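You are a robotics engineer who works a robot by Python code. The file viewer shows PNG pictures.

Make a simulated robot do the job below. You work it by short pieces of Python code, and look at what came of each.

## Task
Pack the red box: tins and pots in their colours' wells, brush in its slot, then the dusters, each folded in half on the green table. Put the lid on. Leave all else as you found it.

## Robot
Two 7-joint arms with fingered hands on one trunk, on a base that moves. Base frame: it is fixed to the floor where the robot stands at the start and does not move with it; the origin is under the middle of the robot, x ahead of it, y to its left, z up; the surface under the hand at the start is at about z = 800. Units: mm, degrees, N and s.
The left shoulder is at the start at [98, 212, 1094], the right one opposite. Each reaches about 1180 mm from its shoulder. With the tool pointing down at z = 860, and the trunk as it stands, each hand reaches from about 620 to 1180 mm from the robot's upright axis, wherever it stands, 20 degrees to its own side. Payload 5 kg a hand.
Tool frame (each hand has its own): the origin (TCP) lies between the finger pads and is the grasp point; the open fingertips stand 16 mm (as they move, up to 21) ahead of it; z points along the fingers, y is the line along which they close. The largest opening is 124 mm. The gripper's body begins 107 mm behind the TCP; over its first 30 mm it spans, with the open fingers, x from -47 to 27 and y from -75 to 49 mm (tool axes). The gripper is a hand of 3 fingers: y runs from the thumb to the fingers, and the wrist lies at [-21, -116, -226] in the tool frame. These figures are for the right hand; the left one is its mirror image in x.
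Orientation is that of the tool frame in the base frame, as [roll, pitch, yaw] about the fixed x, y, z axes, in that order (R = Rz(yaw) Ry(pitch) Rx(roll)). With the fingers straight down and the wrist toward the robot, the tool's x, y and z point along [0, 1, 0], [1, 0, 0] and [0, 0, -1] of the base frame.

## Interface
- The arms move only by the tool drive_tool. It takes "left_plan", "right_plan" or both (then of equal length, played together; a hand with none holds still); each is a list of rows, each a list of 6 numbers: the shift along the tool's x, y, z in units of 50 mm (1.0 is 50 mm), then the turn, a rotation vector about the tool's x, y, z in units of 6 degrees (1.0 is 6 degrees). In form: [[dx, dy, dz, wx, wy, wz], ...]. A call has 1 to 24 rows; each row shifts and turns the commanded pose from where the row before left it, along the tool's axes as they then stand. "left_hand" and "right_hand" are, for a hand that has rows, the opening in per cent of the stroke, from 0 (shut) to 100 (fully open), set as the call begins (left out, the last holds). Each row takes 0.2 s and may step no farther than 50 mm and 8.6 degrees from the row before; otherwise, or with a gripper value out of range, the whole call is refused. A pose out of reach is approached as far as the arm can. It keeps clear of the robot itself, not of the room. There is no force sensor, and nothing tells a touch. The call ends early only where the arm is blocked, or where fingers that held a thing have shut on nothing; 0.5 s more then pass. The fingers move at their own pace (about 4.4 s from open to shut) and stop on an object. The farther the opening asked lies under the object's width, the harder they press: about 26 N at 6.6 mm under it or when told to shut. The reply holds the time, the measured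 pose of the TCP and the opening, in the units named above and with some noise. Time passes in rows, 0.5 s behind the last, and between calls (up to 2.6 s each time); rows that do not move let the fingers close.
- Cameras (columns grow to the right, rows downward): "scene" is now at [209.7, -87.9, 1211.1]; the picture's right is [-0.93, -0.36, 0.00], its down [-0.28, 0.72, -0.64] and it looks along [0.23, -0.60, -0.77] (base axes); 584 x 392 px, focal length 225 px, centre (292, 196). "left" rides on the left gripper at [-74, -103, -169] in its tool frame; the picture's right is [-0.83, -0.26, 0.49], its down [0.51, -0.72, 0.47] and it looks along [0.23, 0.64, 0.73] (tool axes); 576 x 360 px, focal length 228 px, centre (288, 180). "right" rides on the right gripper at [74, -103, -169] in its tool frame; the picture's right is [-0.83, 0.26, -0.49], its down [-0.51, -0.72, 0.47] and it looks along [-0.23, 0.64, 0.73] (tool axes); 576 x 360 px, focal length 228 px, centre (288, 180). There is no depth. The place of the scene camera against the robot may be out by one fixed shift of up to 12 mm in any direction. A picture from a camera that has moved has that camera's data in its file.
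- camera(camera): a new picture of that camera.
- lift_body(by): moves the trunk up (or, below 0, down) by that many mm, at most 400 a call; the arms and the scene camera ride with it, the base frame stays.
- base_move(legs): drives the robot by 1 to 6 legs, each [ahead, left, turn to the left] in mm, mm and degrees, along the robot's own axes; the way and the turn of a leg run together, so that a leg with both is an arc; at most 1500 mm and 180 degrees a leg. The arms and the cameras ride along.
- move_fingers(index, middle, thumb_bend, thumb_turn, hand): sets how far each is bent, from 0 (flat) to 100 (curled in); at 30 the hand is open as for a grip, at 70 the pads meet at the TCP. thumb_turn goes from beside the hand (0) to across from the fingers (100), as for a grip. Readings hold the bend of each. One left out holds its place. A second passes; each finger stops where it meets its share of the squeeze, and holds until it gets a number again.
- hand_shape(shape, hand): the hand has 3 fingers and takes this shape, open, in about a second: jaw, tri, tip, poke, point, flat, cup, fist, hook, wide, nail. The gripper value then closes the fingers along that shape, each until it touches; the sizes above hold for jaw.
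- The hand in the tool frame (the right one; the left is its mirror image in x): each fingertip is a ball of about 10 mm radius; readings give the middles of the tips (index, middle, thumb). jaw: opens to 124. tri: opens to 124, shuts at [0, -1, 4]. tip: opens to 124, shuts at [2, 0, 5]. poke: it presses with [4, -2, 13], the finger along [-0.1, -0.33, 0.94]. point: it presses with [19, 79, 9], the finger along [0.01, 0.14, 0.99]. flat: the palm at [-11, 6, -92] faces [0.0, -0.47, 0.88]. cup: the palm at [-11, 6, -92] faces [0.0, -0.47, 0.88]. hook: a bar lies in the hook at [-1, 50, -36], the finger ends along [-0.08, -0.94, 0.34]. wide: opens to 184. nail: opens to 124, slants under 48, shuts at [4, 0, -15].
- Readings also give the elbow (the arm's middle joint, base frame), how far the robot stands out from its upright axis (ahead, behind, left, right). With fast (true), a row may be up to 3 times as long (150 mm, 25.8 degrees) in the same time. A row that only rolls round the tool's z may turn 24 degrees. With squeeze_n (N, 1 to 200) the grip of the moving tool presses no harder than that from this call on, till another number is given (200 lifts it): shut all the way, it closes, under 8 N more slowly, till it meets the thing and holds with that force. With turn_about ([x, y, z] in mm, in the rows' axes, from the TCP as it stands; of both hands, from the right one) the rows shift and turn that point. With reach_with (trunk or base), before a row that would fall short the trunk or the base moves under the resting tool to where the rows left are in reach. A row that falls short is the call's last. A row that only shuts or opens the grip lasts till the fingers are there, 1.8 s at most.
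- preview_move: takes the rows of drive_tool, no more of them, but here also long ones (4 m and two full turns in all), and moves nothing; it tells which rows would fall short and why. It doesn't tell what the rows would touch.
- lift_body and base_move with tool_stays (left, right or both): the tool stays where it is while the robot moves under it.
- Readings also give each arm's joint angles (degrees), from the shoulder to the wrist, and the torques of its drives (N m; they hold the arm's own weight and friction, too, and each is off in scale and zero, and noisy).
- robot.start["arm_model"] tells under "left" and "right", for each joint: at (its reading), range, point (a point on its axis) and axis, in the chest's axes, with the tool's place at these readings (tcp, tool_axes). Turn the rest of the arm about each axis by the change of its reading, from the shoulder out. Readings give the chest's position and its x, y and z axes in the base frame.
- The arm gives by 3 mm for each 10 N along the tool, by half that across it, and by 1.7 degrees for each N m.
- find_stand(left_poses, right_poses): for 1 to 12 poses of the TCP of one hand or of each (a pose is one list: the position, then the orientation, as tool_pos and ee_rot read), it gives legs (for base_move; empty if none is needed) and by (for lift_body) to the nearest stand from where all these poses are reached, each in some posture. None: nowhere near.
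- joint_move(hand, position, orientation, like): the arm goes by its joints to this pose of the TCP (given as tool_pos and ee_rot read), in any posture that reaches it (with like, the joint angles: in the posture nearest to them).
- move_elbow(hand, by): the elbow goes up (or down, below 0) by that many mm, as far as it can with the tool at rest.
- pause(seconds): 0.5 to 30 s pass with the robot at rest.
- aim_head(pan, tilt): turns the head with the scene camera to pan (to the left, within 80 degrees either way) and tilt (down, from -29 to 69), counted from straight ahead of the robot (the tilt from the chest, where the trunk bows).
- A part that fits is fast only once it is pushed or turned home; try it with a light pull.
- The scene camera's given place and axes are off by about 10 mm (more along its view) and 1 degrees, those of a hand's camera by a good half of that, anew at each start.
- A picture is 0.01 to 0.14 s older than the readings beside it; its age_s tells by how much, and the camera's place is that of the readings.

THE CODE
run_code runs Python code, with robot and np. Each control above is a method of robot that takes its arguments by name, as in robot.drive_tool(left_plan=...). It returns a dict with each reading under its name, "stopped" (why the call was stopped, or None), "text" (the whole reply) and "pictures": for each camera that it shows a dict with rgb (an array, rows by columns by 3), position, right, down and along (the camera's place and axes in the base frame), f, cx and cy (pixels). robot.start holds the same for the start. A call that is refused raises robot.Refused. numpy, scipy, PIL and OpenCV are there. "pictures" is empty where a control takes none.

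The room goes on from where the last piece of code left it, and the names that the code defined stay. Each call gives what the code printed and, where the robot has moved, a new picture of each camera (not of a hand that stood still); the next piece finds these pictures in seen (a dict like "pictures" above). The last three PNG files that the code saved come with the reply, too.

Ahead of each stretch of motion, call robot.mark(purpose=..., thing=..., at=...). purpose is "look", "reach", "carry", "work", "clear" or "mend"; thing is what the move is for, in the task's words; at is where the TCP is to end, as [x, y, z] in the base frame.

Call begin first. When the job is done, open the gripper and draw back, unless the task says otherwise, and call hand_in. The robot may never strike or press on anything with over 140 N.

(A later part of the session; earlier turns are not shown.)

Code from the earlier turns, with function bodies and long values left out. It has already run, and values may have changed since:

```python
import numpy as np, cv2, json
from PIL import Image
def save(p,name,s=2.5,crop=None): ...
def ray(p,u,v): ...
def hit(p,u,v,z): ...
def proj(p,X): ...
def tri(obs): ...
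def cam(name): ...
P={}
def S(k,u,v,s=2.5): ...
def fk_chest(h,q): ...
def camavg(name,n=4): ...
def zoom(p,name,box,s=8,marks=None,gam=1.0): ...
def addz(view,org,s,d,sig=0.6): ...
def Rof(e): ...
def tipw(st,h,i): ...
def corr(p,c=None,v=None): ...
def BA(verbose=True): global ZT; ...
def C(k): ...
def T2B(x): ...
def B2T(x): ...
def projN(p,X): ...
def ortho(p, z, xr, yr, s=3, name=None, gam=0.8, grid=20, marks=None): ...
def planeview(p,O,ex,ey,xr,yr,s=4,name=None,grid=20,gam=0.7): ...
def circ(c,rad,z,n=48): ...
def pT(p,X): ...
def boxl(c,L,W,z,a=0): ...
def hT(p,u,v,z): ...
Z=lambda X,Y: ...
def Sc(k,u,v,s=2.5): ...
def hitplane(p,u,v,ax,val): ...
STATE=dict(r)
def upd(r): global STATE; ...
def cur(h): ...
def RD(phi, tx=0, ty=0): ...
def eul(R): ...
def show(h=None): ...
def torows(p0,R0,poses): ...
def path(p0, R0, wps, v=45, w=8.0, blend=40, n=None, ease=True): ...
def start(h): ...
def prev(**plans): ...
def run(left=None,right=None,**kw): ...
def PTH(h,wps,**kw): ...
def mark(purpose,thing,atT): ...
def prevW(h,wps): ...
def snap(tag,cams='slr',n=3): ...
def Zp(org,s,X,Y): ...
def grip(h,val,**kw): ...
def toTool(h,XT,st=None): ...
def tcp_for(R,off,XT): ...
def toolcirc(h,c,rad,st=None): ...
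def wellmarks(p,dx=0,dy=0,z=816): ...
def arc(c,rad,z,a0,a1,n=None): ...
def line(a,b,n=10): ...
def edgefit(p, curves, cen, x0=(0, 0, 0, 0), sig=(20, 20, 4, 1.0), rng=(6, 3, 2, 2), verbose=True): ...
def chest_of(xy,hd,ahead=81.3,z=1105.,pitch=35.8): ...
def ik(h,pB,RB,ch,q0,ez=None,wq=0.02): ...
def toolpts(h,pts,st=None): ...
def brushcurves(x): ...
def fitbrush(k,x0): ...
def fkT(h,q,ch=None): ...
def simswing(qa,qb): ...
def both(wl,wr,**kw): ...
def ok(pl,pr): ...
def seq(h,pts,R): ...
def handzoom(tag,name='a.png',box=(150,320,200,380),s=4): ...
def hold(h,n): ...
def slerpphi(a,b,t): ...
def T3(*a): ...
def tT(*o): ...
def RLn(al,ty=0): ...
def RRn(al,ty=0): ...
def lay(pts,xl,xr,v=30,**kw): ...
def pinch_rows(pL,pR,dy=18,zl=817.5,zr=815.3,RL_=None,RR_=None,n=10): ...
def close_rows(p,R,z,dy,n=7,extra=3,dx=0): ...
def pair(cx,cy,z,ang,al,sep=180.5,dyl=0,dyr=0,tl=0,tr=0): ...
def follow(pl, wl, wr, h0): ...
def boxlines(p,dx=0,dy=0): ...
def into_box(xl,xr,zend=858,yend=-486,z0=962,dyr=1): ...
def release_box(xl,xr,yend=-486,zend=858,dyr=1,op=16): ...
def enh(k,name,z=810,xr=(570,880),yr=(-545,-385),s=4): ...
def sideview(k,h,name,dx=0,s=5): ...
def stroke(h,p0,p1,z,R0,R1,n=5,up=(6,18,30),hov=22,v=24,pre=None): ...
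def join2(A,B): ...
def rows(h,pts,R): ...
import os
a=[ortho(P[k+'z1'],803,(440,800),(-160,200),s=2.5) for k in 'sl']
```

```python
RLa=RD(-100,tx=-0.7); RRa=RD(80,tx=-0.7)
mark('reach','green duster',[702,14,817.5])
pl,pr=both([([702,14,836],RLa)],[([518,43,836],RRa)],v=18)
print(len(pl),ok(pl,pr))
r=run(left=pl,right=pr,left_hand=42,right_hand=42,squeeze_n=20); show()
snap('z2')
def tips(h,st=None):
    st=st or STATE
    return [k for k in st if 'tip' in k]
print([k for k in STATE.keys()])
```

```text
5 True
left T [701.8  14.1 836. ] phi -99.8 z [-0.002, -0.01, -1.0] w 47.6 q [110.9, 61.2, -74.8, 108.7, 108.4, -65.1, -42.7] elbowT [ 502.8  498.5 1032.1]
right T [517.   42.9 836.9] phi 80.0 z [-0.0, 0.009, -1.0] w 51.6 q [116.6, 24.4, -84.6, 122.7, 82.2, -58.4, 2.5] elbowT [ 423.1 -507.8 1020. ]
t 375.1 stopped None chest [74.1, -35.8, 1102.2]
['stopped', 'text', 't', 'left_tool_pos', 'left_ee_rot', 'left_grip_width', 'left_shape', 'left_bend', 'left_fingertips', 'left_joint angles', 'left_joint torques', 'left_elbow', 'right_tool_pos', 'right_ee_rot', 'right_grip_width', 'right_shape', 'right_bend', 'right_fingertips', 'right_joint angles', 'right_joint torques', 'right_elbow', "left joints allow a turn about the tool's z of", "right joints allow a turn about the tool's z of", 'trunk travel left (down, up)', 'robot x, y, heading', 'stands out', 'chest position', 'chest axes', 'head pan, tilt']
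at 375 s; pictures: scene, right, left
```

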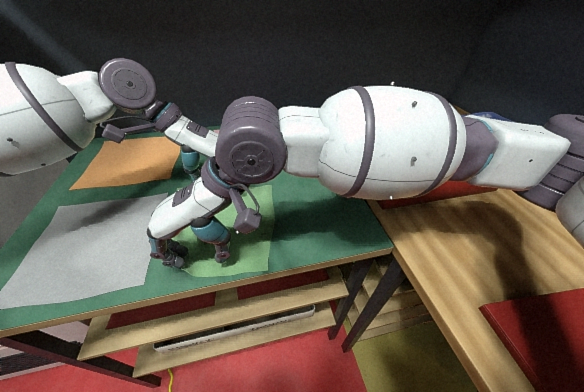

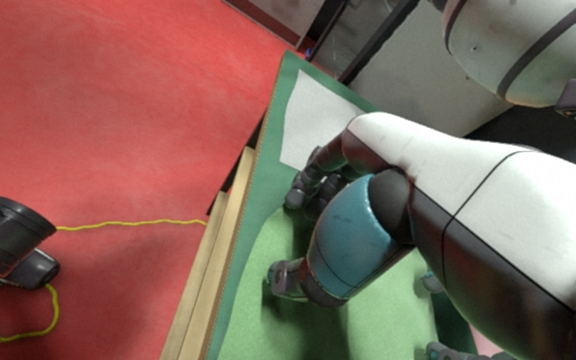

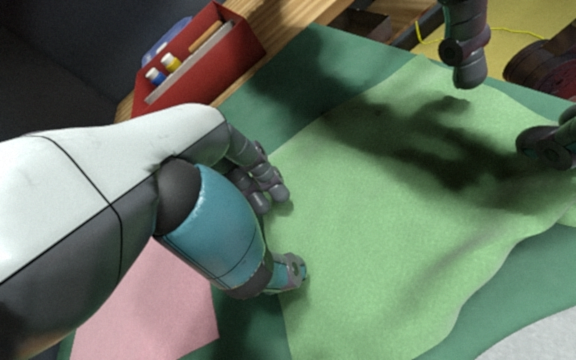

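```python
print(STATE['left_fingertips'],STATE['right_fingertips'])
def tipsT(h,st=None):
    st=st or STATE
    f=st[h+'_fingertips']; f=np.array(list(f.values()) if isinstance(f,dict) else f,float)
    if np.abs(f).max()<300: f=toolpts(h,f,st)
    return np.array([B2T(q) for q in f])
def circ(c,r=10): 
    a=np.linspace(0,2*np.pi,24); return np.stack([c[0]+r*np.cos(a),c[1]+r*np.sin(a)],1)
tl,tr_=tipsT('left'),tipsT('right'); print(tl,tr_)
mk=[circ(c) for c in list(tl)+list(tr_)]
a=[ortho(P[k+'z2'],zz,(440,800),(-160,200),s=2.5,marks=mk) for k,zz in (('s',803),('l',807))]
Image.fromarray(np.hstack(a)).save('a.png')
ortho(P['rz2'],807,(440,800),(-160,200),s=2.5,name='c.png',marks=mk);
```

```text
[[-8.6, 35.9, 4.9], [14.5, 35.9, 5.0], [0.0, -37.4, 4.3]] [[8.0, 35.6, 3.9], [-15.9, 34.6, 4.4], [0.2, -36.4, 2.4]]
[[687.2 -19.8 831.5]
 [709.9 -23.8 831.4]
 [708.2  50.9 831.3]] [[515.3  79.4 833.3]
 [538.6  74.3 832.8]
 [510.5   7.1 834.2]]
at 375 s; pictures: a.png, c.png
```

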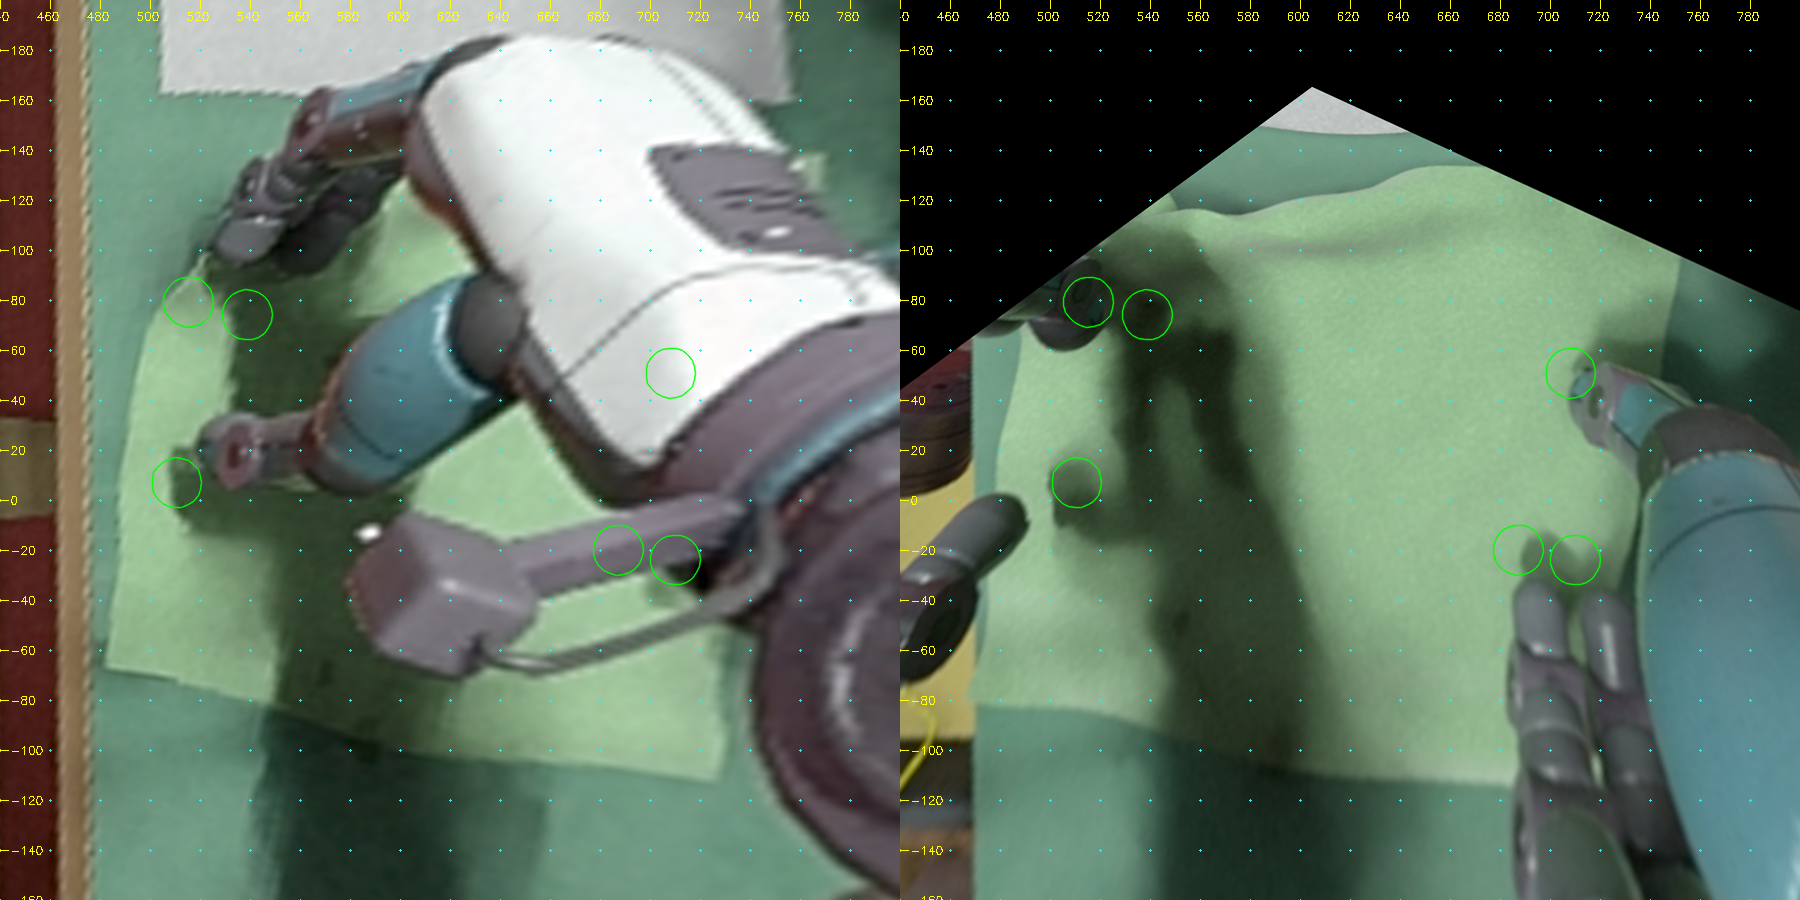

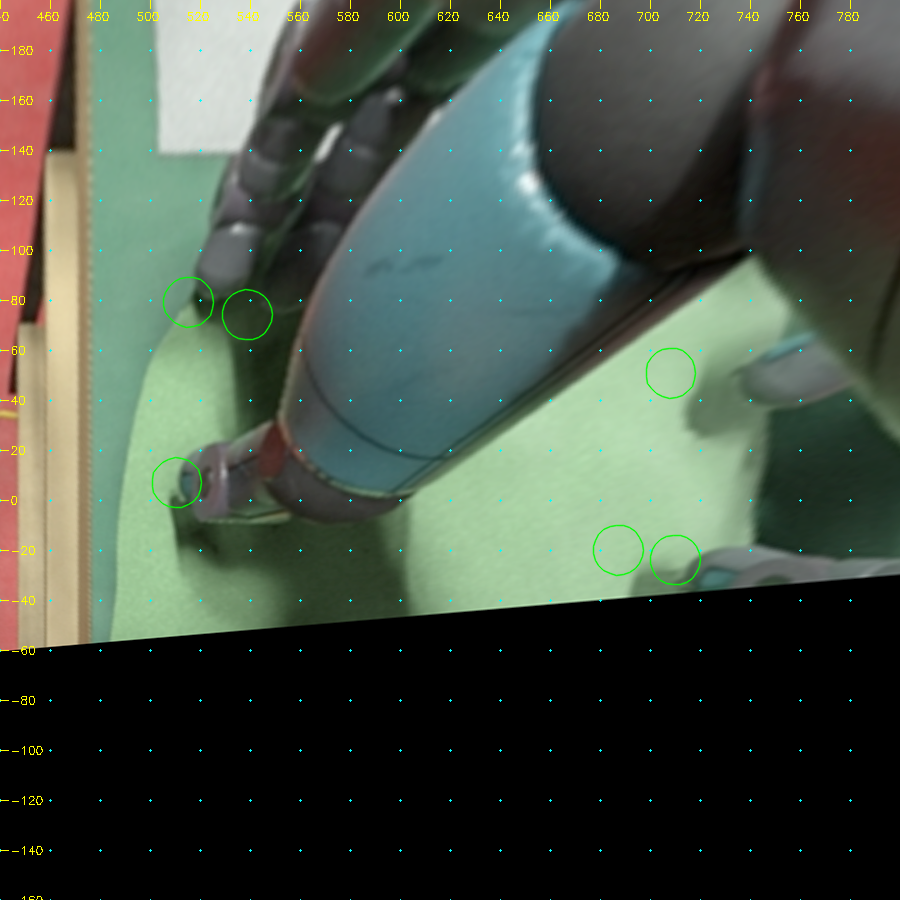

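```python
pL=np.array([702,14.]); pR=np.array([525,40.])
mark('reach','green duster',[702,14,817.5])
pl,pr=both([([*pL,817.5],RLa)],[([524.5,40,826],RRa),([*pR,815.3],RRa)],v=10,blend=5)
r=run(left=pl,right=pr); show()
mark('work','green duster',[705.5,34,850])
L=close_rows(pL,RLa,817.5,19.7,n=9,extra=3,dx=3.5); R_=close_rows(pR,RRa,815.3,19.7,n=9,extra=3,dx=3.5)
eL=pL+[3.5,19.7]; eR=pR+[3.5,19.7]
L+=rows('left',[[*eL,z] for z in (821,828,838,850)],RLa); R_+=rows('right',[[*eR,z] for z in (819,827,838,850)],RRa)
r=run(left=L,right=R_,left_hand=0,right_hand=0,squeeze_n=20); show()
snap('z3'); handzoom('z3')
```

```text
left T [701.5  14.  820. ] phi -99.9 z [0.0, -0.009, -1.0] w 52.2 q [110.6, 61.2, -76.5, 108.6, 107.9, -63.5, -43.5] elbowT [ 502.8  498.6 1030. ]
right T [524.3  40.  817.4] phi 80.1 z [0.002, 0.012, -1.0] w 51.9 q [114.9, 24.7, -85.5, 121.7, 80.9, -57.4, 0.7] elbowT [ 419.3 -509.4 1007.9]
t 376.5 stopped None chest [73.3, -35.5, 1103.0]
left T [704.5  34.  849.7] phi -99.8 z [-0.002, -0.01, -1.0] w 0.0 q [111.3, 63.1, -73.9, 108.6, 110.1, -66.6, -44.3] elbowT [ 493.7  509.9 1039. ]
right T [527.9  59.1 851. ] phi 80.1 z [0.003, 0.015, -1.0] w 1.2 q [117.1, 22.1, -83.6, 120.6, 83.0, -58.9, 2.5] elbowT [ 434.4 -492.4 1026. ]
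t 380.2 stopped None chest [73.5, -35.6, 1103.5]
at 381 s; pictures: scene, right, left, a.png
```

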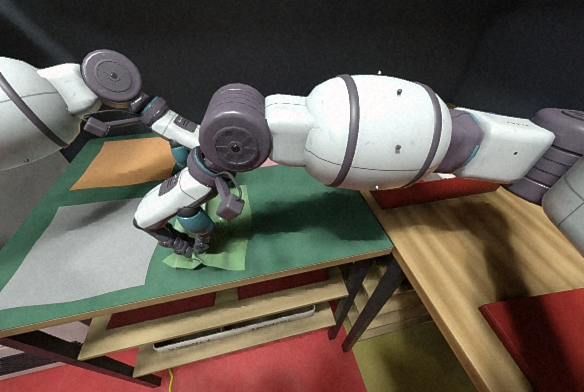

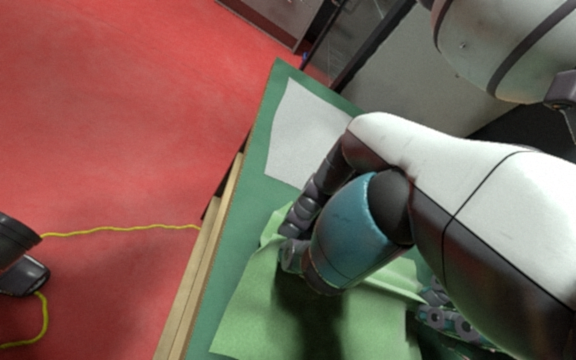

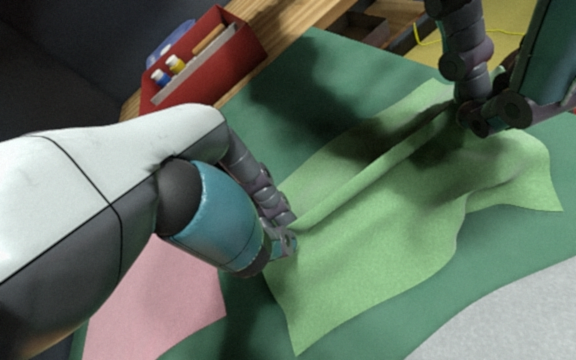

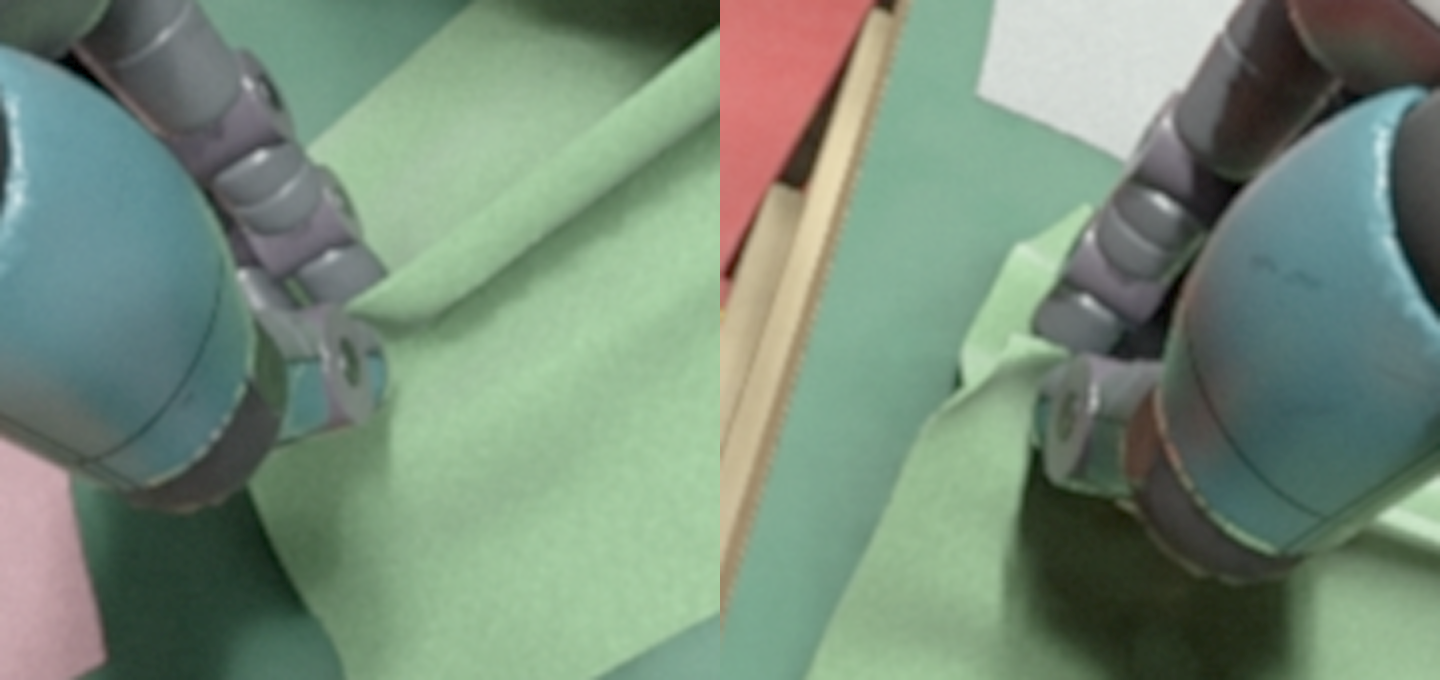

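```python
mark('work','green duster',[718.5,55,970])
sep=178.5
w1=pair(618,48,900,-7,0,sep,tl=-0.7,tr=-0.7); w2=pair(629,55,970,0,0,sep)
pl,pr=both([w1[0],w2[0]],[w1[1],w2[1]],v=16)
print(len(pl),ok(pl,pr), [round(float(np.linalg.norm(a[0]-b[0])),1) for a,b in zip(pl,pr)])
r=run(left=pl,right=pr); show()
snap('z4')
zoom(P['sz4'],'a.png',(100,120,320,300),s=5,gam=0.8)
Image.fromarray(np.hstack([cv2.resize(P[k+'z4']['rgb'],None,fx=1.6,fy=1.6,interpolation=cv2.INTER_CUBIC) for k in 'lr'])).save('c.png')
```

```text
10 True [178.8, 178.7, 178.6, 178.5, 178.4, 178.3, 178.2, 178.3, 178.4, 178.5]
left T [718.   56.1 969.1] phi -89.8 z [0.004, -0.003, -1.0] w 0.0 q [120.7, 65.0, -70.6, 108.6, 111.4, -72.3, -31.4] elbowT [ 487.5  520.2 1082.2]
right T [539.2  54.9 970.8] phi 90.1 z [-0.0, 0.003, -1.0] w 0.6 q [124.4, 19.7, -75.0, 114.5, 101.5, -67.2, -10.9] elbowT [ 450.  -477.4 1088.1]
t 383.0 stopped None chest [73.8, -35.5, 1102.6]
at 384 s; pictures: scene, right, left, a.png, c.png
```

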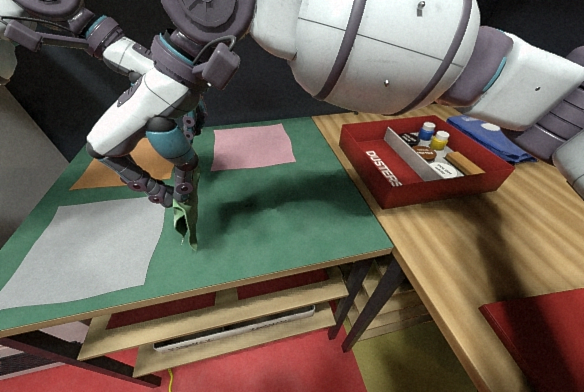

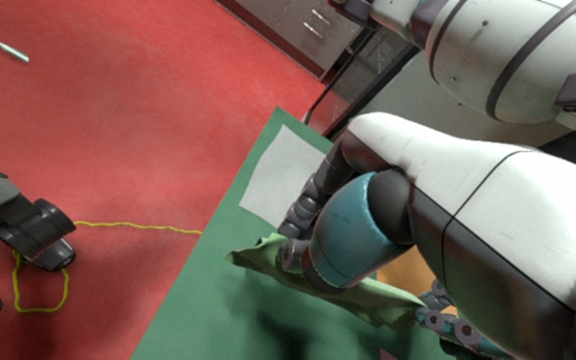

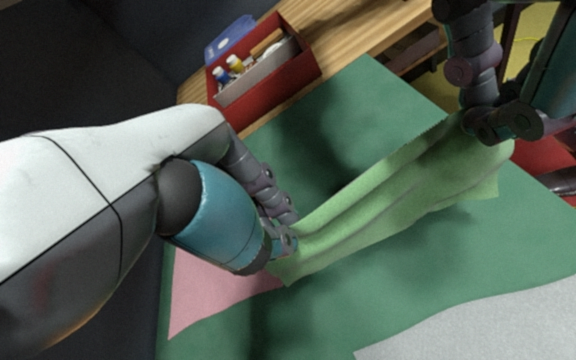

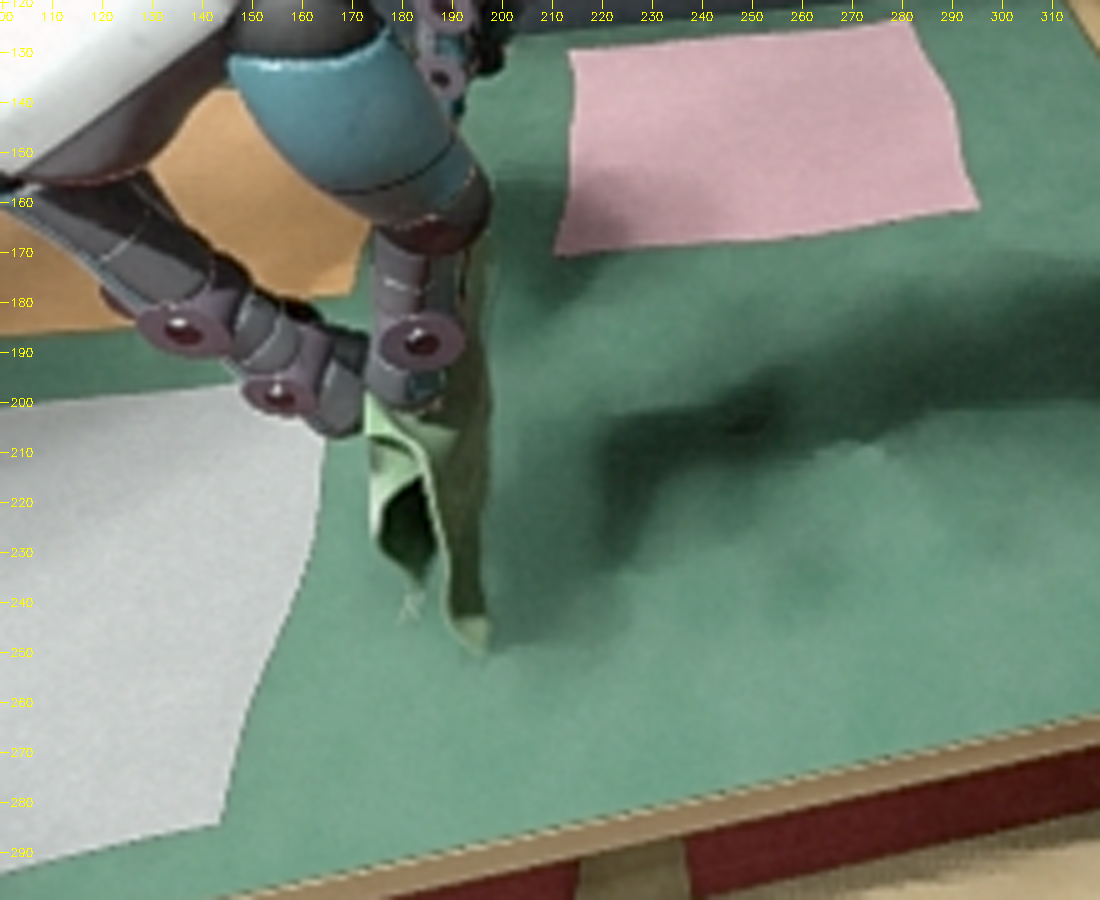

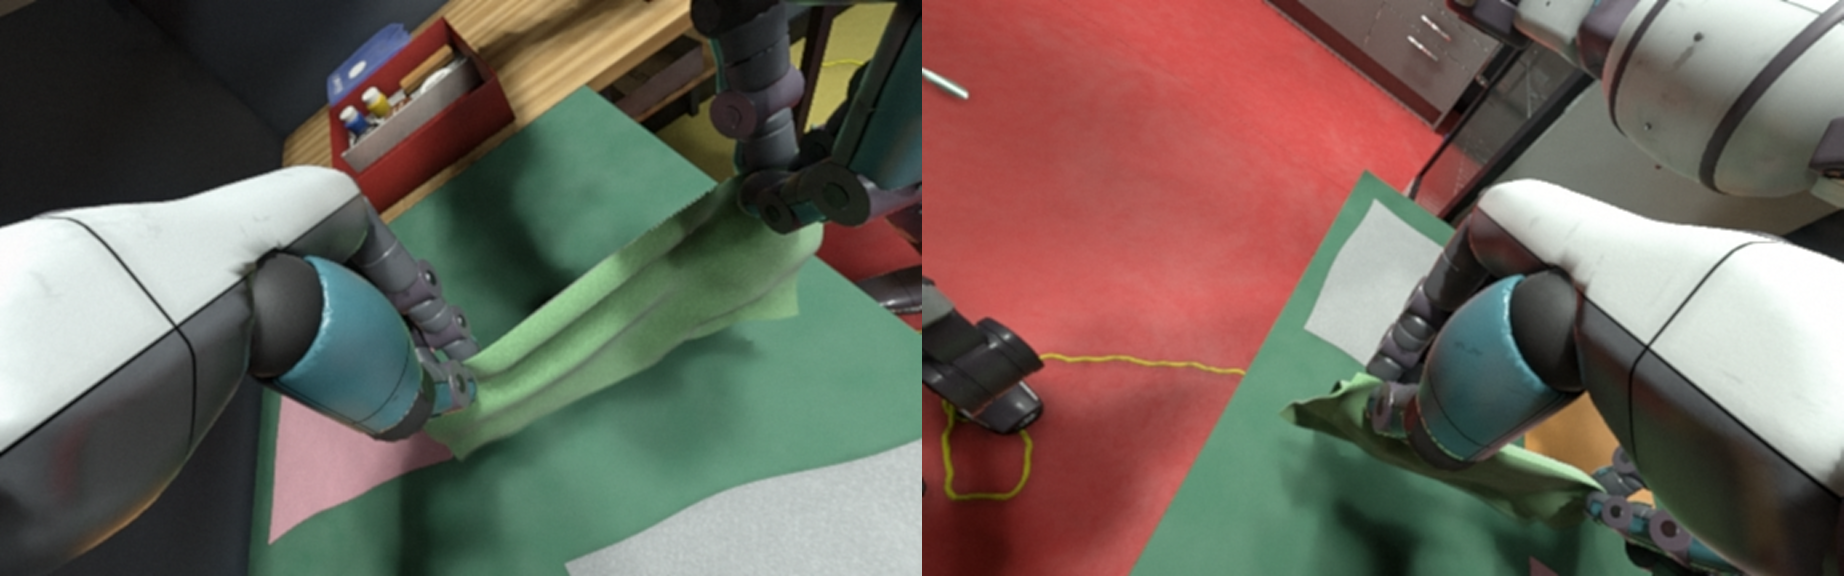

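```python
zoom(P['lz4'],'a.png',(250,100,560,310),s=5,gam=0.8)
zoom(P['rz4'],'c.png',(210,210,460,345),s=6,gam=0.7)
print(tT((P['sz4'],196,250),(P['rz4'],224,258)))
print(tT((P['sz4'],181.5,243),(P['lz4'],498,197)))
for z in (840,850,860): print(z,hT(P['lz4'],287,287,z))
```

```text
(array([510.4,  42.6, 871. ]), [4.0, 6.1])
(array([534.7,  79.5, 866.1]), [1.1, 2.4])
840 [792.3  63.8 840. ]
850 [787.3  67.  850. ]
860 [782.2  70.2 860. ]
at 384 s; pictures: a.png, c.png
```

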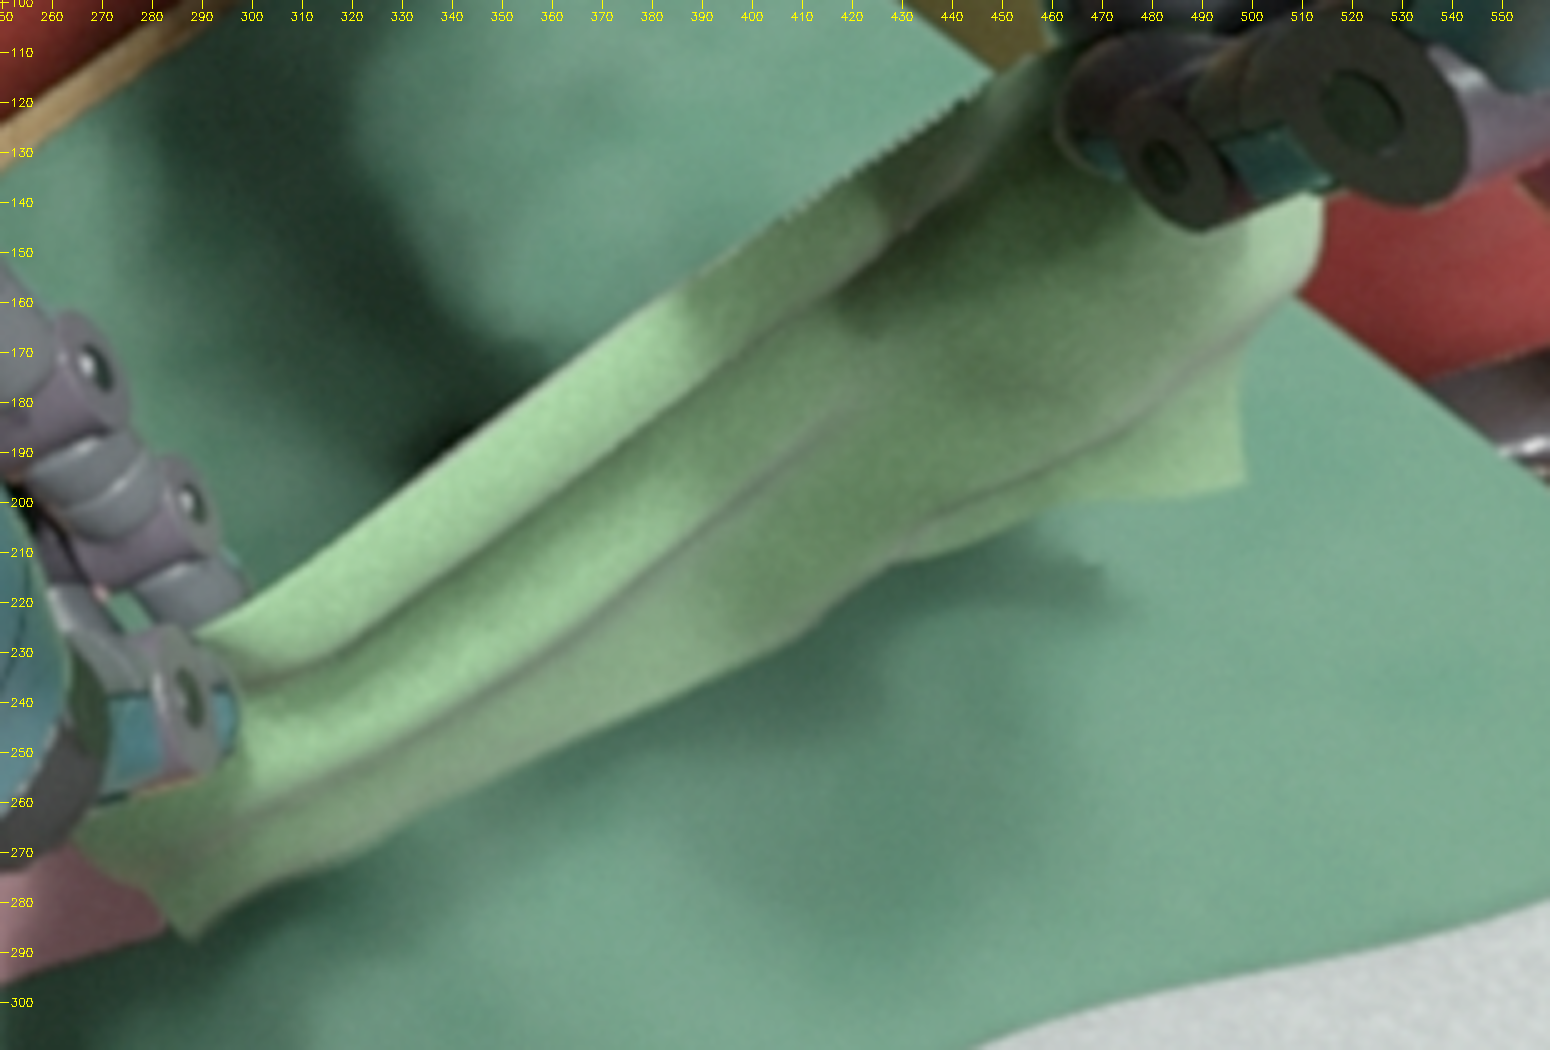

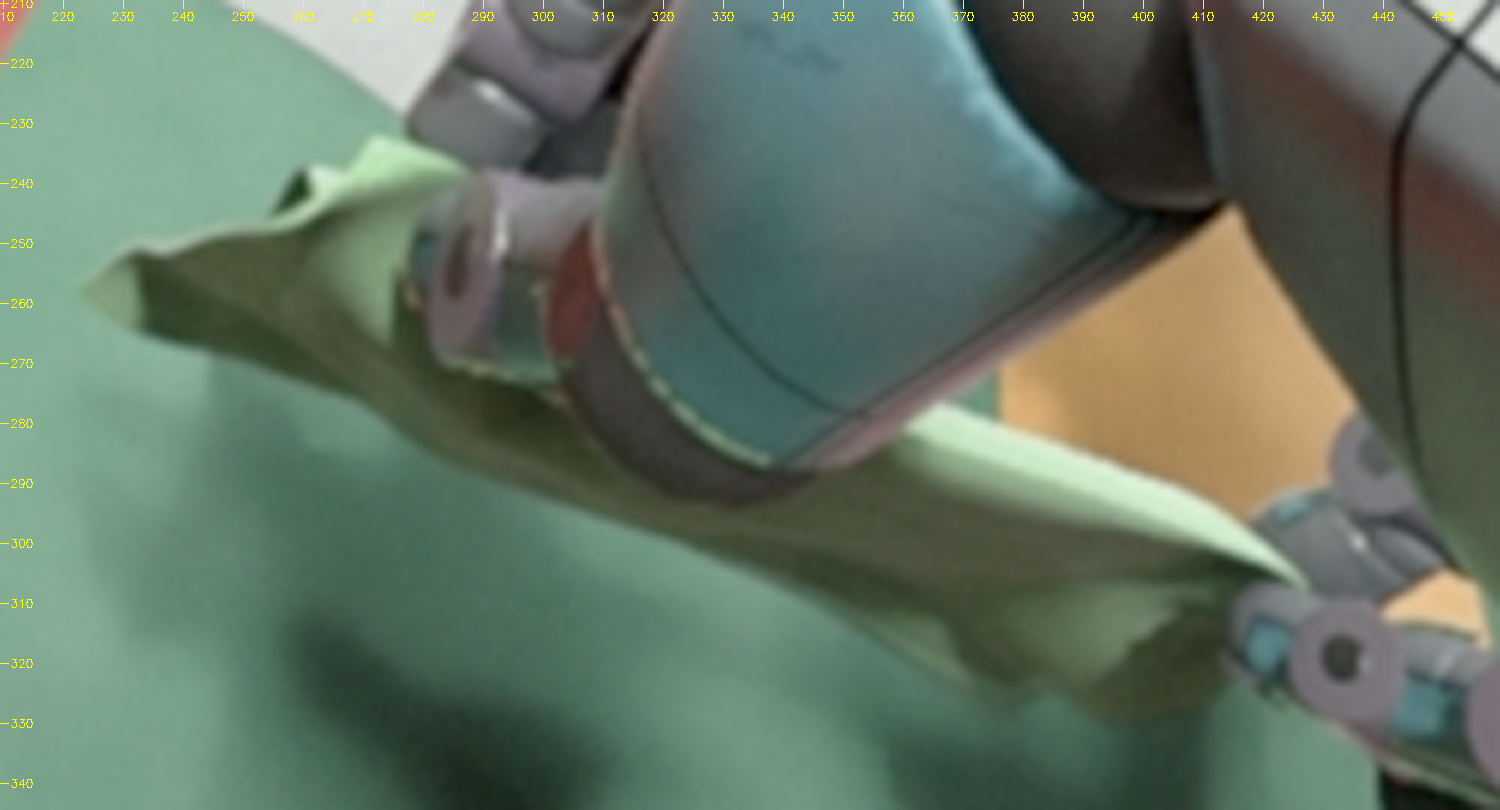

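```python
xl,xr=718.3,539.7
mark('work','green duster',[xl,-215,827])
y0=55
pts=[(y0-25,945,0),(y0-115,908,7),(y0-185,879,12),(y0-235,852,10),(y0-262,833,3),(y0-270,827,0)]
pl,pr=lay(pts,xl,xr,v=26,blend=20)
print(len(pl),ok(pl,pr))
r=run(left=pl,right=pr); show()
snap('z5')
a=[ortho(P[k+'z5'],zz,(470,800),(-280,-40),s=2.8) for k,zz in (('s',805),('l',809))]
Image.fromarray(np.hstack(a)).save('a.png')
handzoom('z5','c.png')
```

```text
14 True
left T [ 718.  -214.8  827.3] phi -89.8 z [-0.0, 0.003, -1.0] w 0.0 q [114.5, 36.8, -79.3, 99.3, 90.6, -59.4, -15.1] elbowT [ 602.7  320.6 1018. ]
right T [ 539.5 -216.3  827.8] phi 90.0 z [-0.002, 0.003, -1.0] w 0.6 q [108.2, 50.2, -73.6, 118.2, 105.7, -69.2, -42.6] elbowT [ 254.9 -648.4 1000. ]
t 387.6 stopped None chest [73.5, -35.6, 1103.5]
at 388 s; pictures: scene, right, left, a.png, c.png
```

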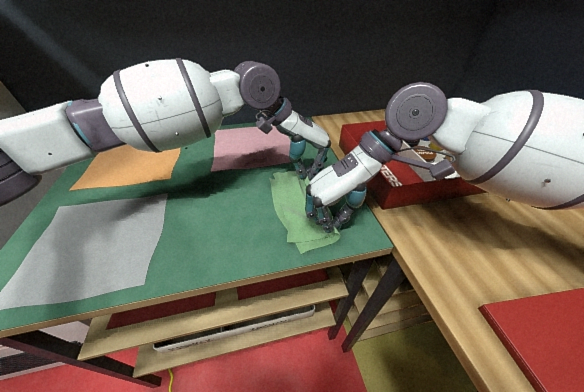

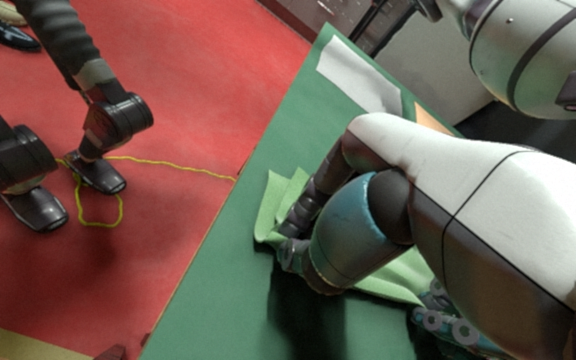

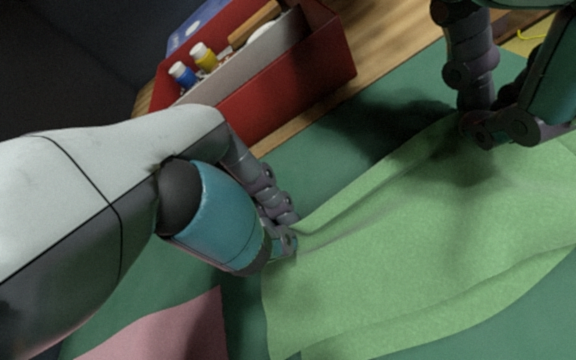

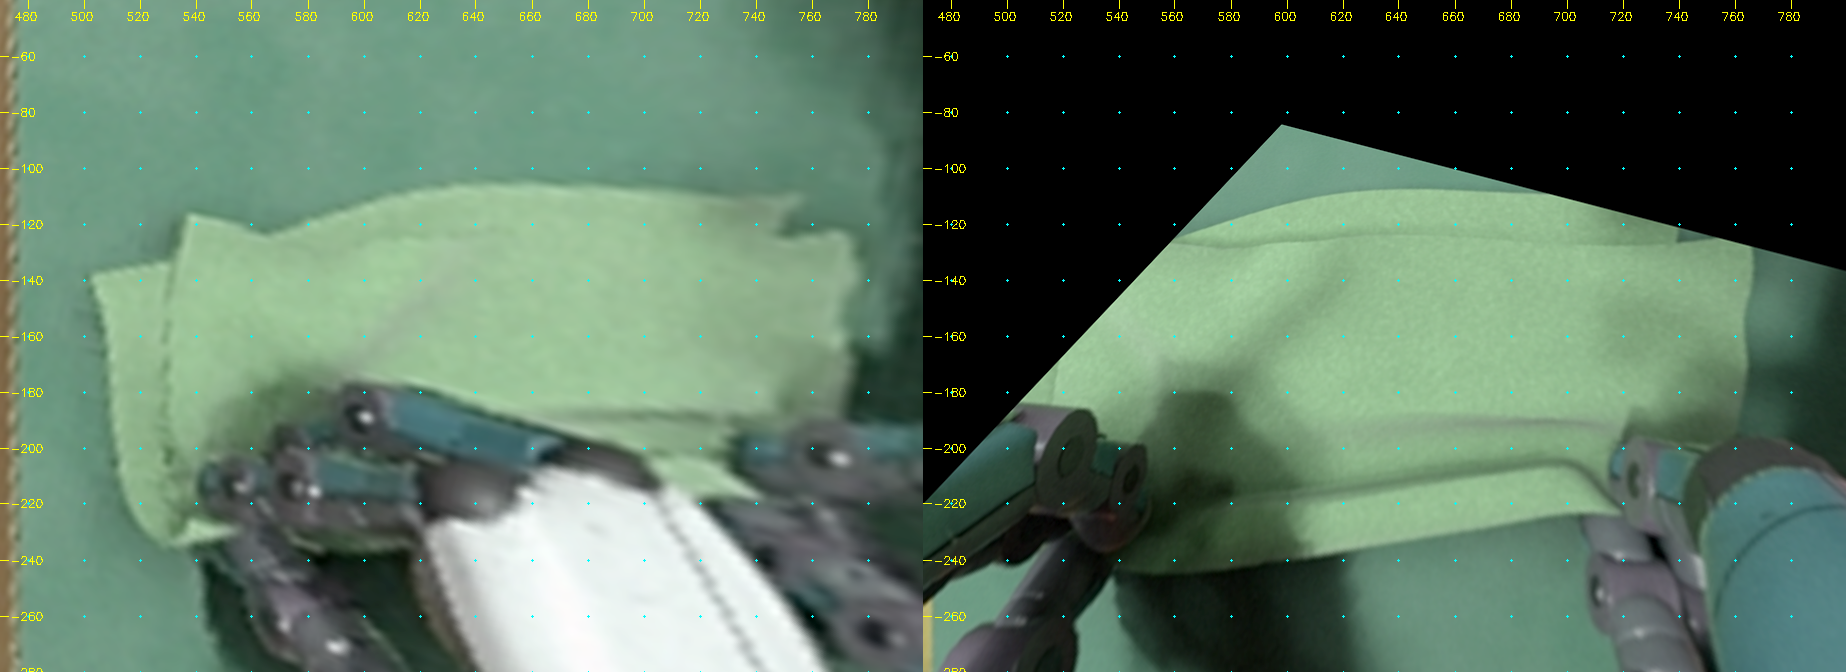

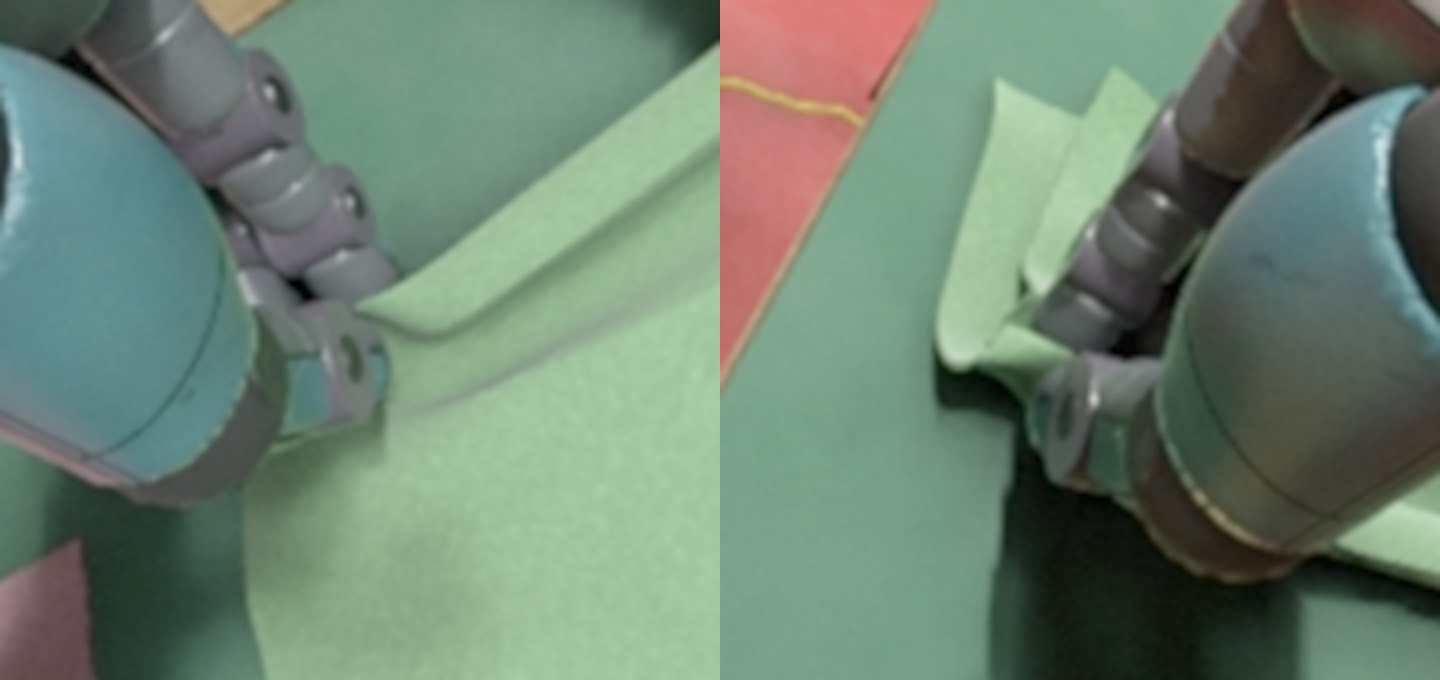

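```python
mark('clear','green duster',[xl,-215,833])
L=rows('left',[[xl,-215,z] for z in (827,828,830,832,833)],RLn(0)); R_=rows('right',[[xr,-215,z] for z in (827,828,830,832,833)],RRn(0))
r=run(left=L,right=R_,left_hand=26,right_hand=26); show()
snap('z6')
a=[ortho(P[k+'z6'],zz,(470,800),(-280,-40),s=2.8) for k,zz in (('s',805),('l',809))]
Image.fromarray(np.hstack(a)).save('a.png')
handzoom('z6','c.png')
```

```text
left T [ 717.4 -214.5  832. ] phi -89.8 z [-0.0, 0.002, -1.0] w 31.9 q [115.2, 36.9, -79.8, 99.4, 91.1, -59.2, -15.0] elbowT [ 603.6  321.7 1022.8]
right T [ 539.4 -215.2  833.3] phi 90.1 z [-0.002, 0.002, -1.0] w 31.3 q [108.5, 50.0, -73.3, 118.3, 106.0, -69.5, -42.2] elbowT [ 256.7 -647.3 1002. ]
t 389.7 stopped None chest [73.5, -35.6, 1103.7]
at 390 s; pictures: scene, right, left, a.png, c.png
```

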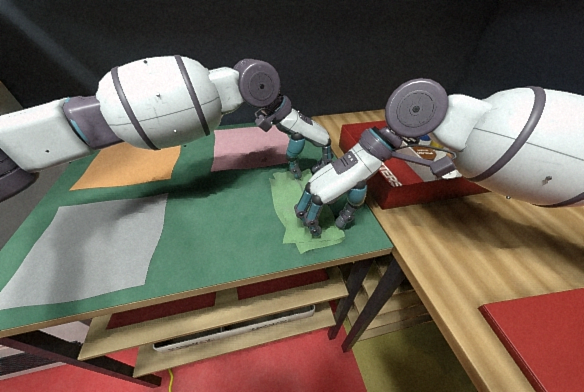

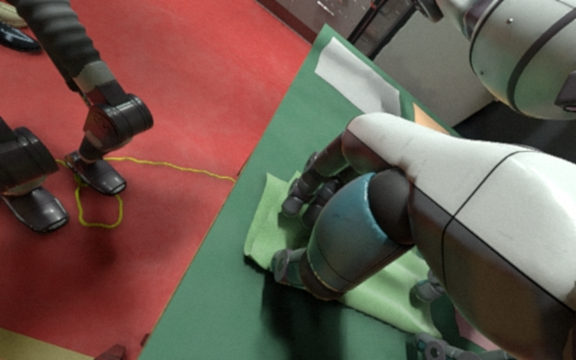

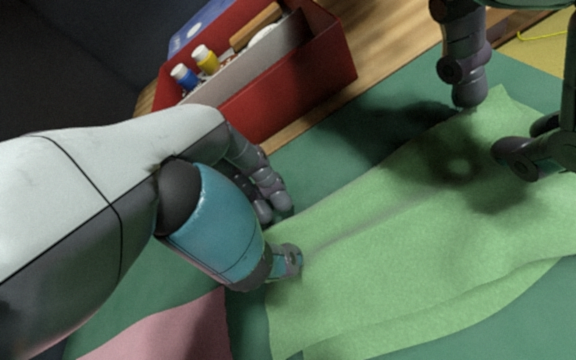

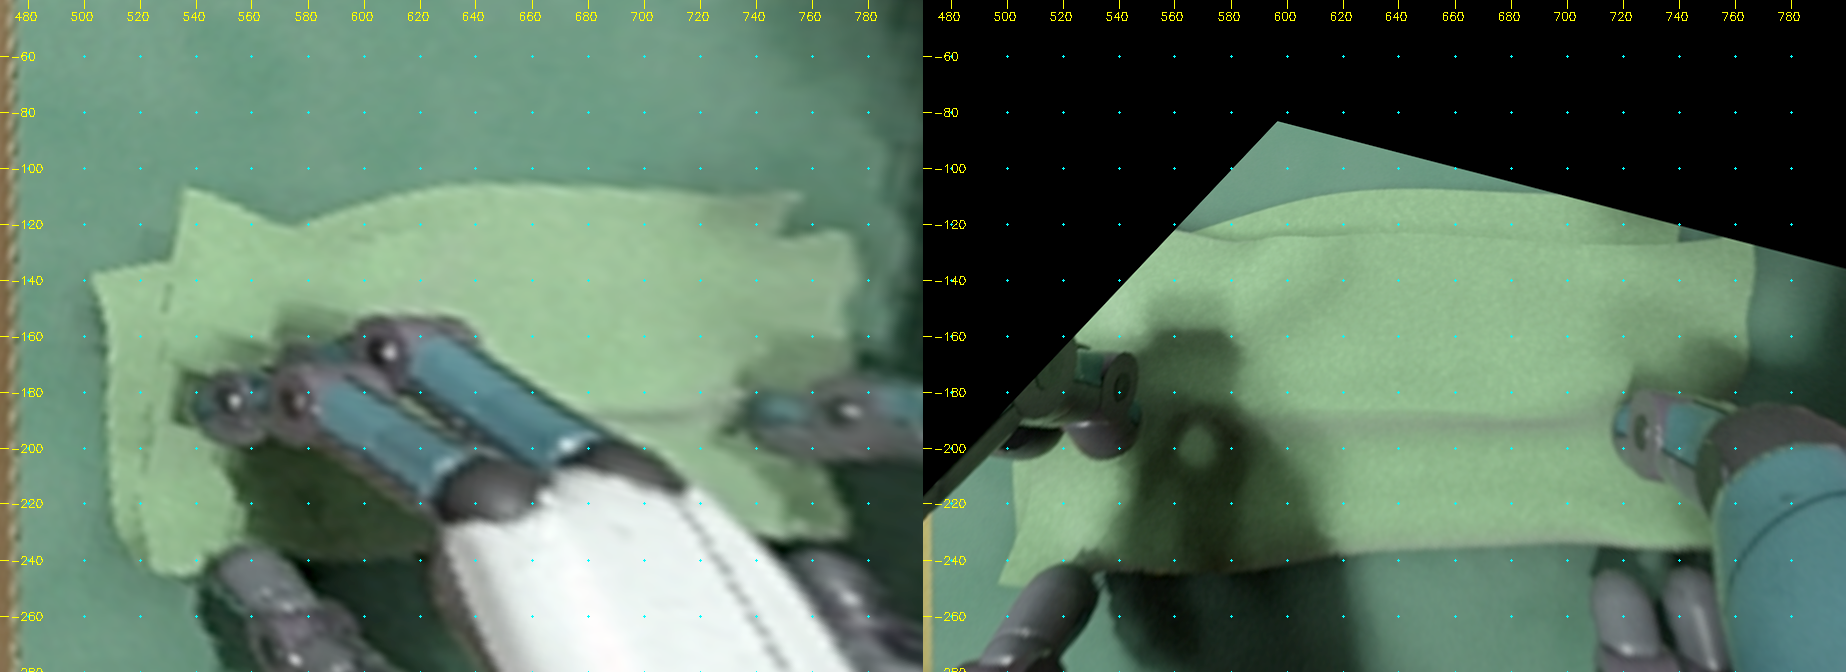

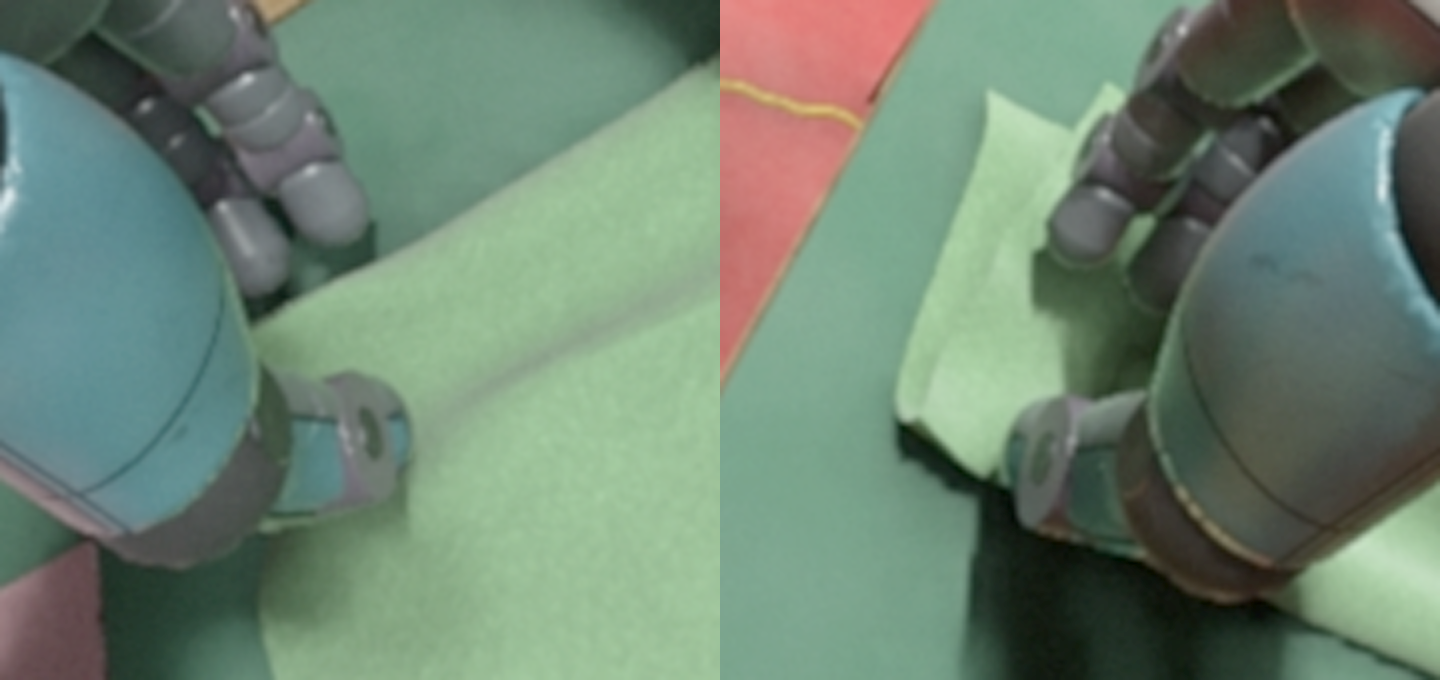

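```python
for z in (807,812): print(z,hT(P['rz6'],297,171.3,z),hT(P['rz6'],267.5,173,z),hT(P['rz6'],245,254,z),hT(P['rz6'],266,269,z))
ortho(P['rz6'],808,(470,700),(-280,-60),s=4,name='a.png',marks=[circ(c) for c in tipsT('right')])
zoom(P['sz6'],'c.png',(260,160,370,265),s=10,gam=0.9)
print(tipsT('right'),tipsT('left'),STATE['right_fingertips'])
```

```text
807 [ 534.8 -126.2  807. ] [ 502.  -153.3  807. ] [ 513.8 -246.4  807. ] [ 536.8 -250.1  807. ]
812 [ 533.  -131.1  812. ] [ 501.1 -157.5  812. ] [ 512.5 -248.3  812. ] [ 535.  -251.9  812. ]
[[ 530.  -189.5  828.6]
 [ 554.5 -189.7  828.5]
 [ 539.5 -242.7  830.4]] [[ 707.4 -240.6  826.8]
 [ 733.4 -240.2  827.2]
 [ 717.1 -187.5  827.5]] [[9.3, 25.8, 4.8], [-15.2, 25.5, 4.8], [0.0, -27.5, 2.9]]
at 390 s; pictures: a.png, c.png
```

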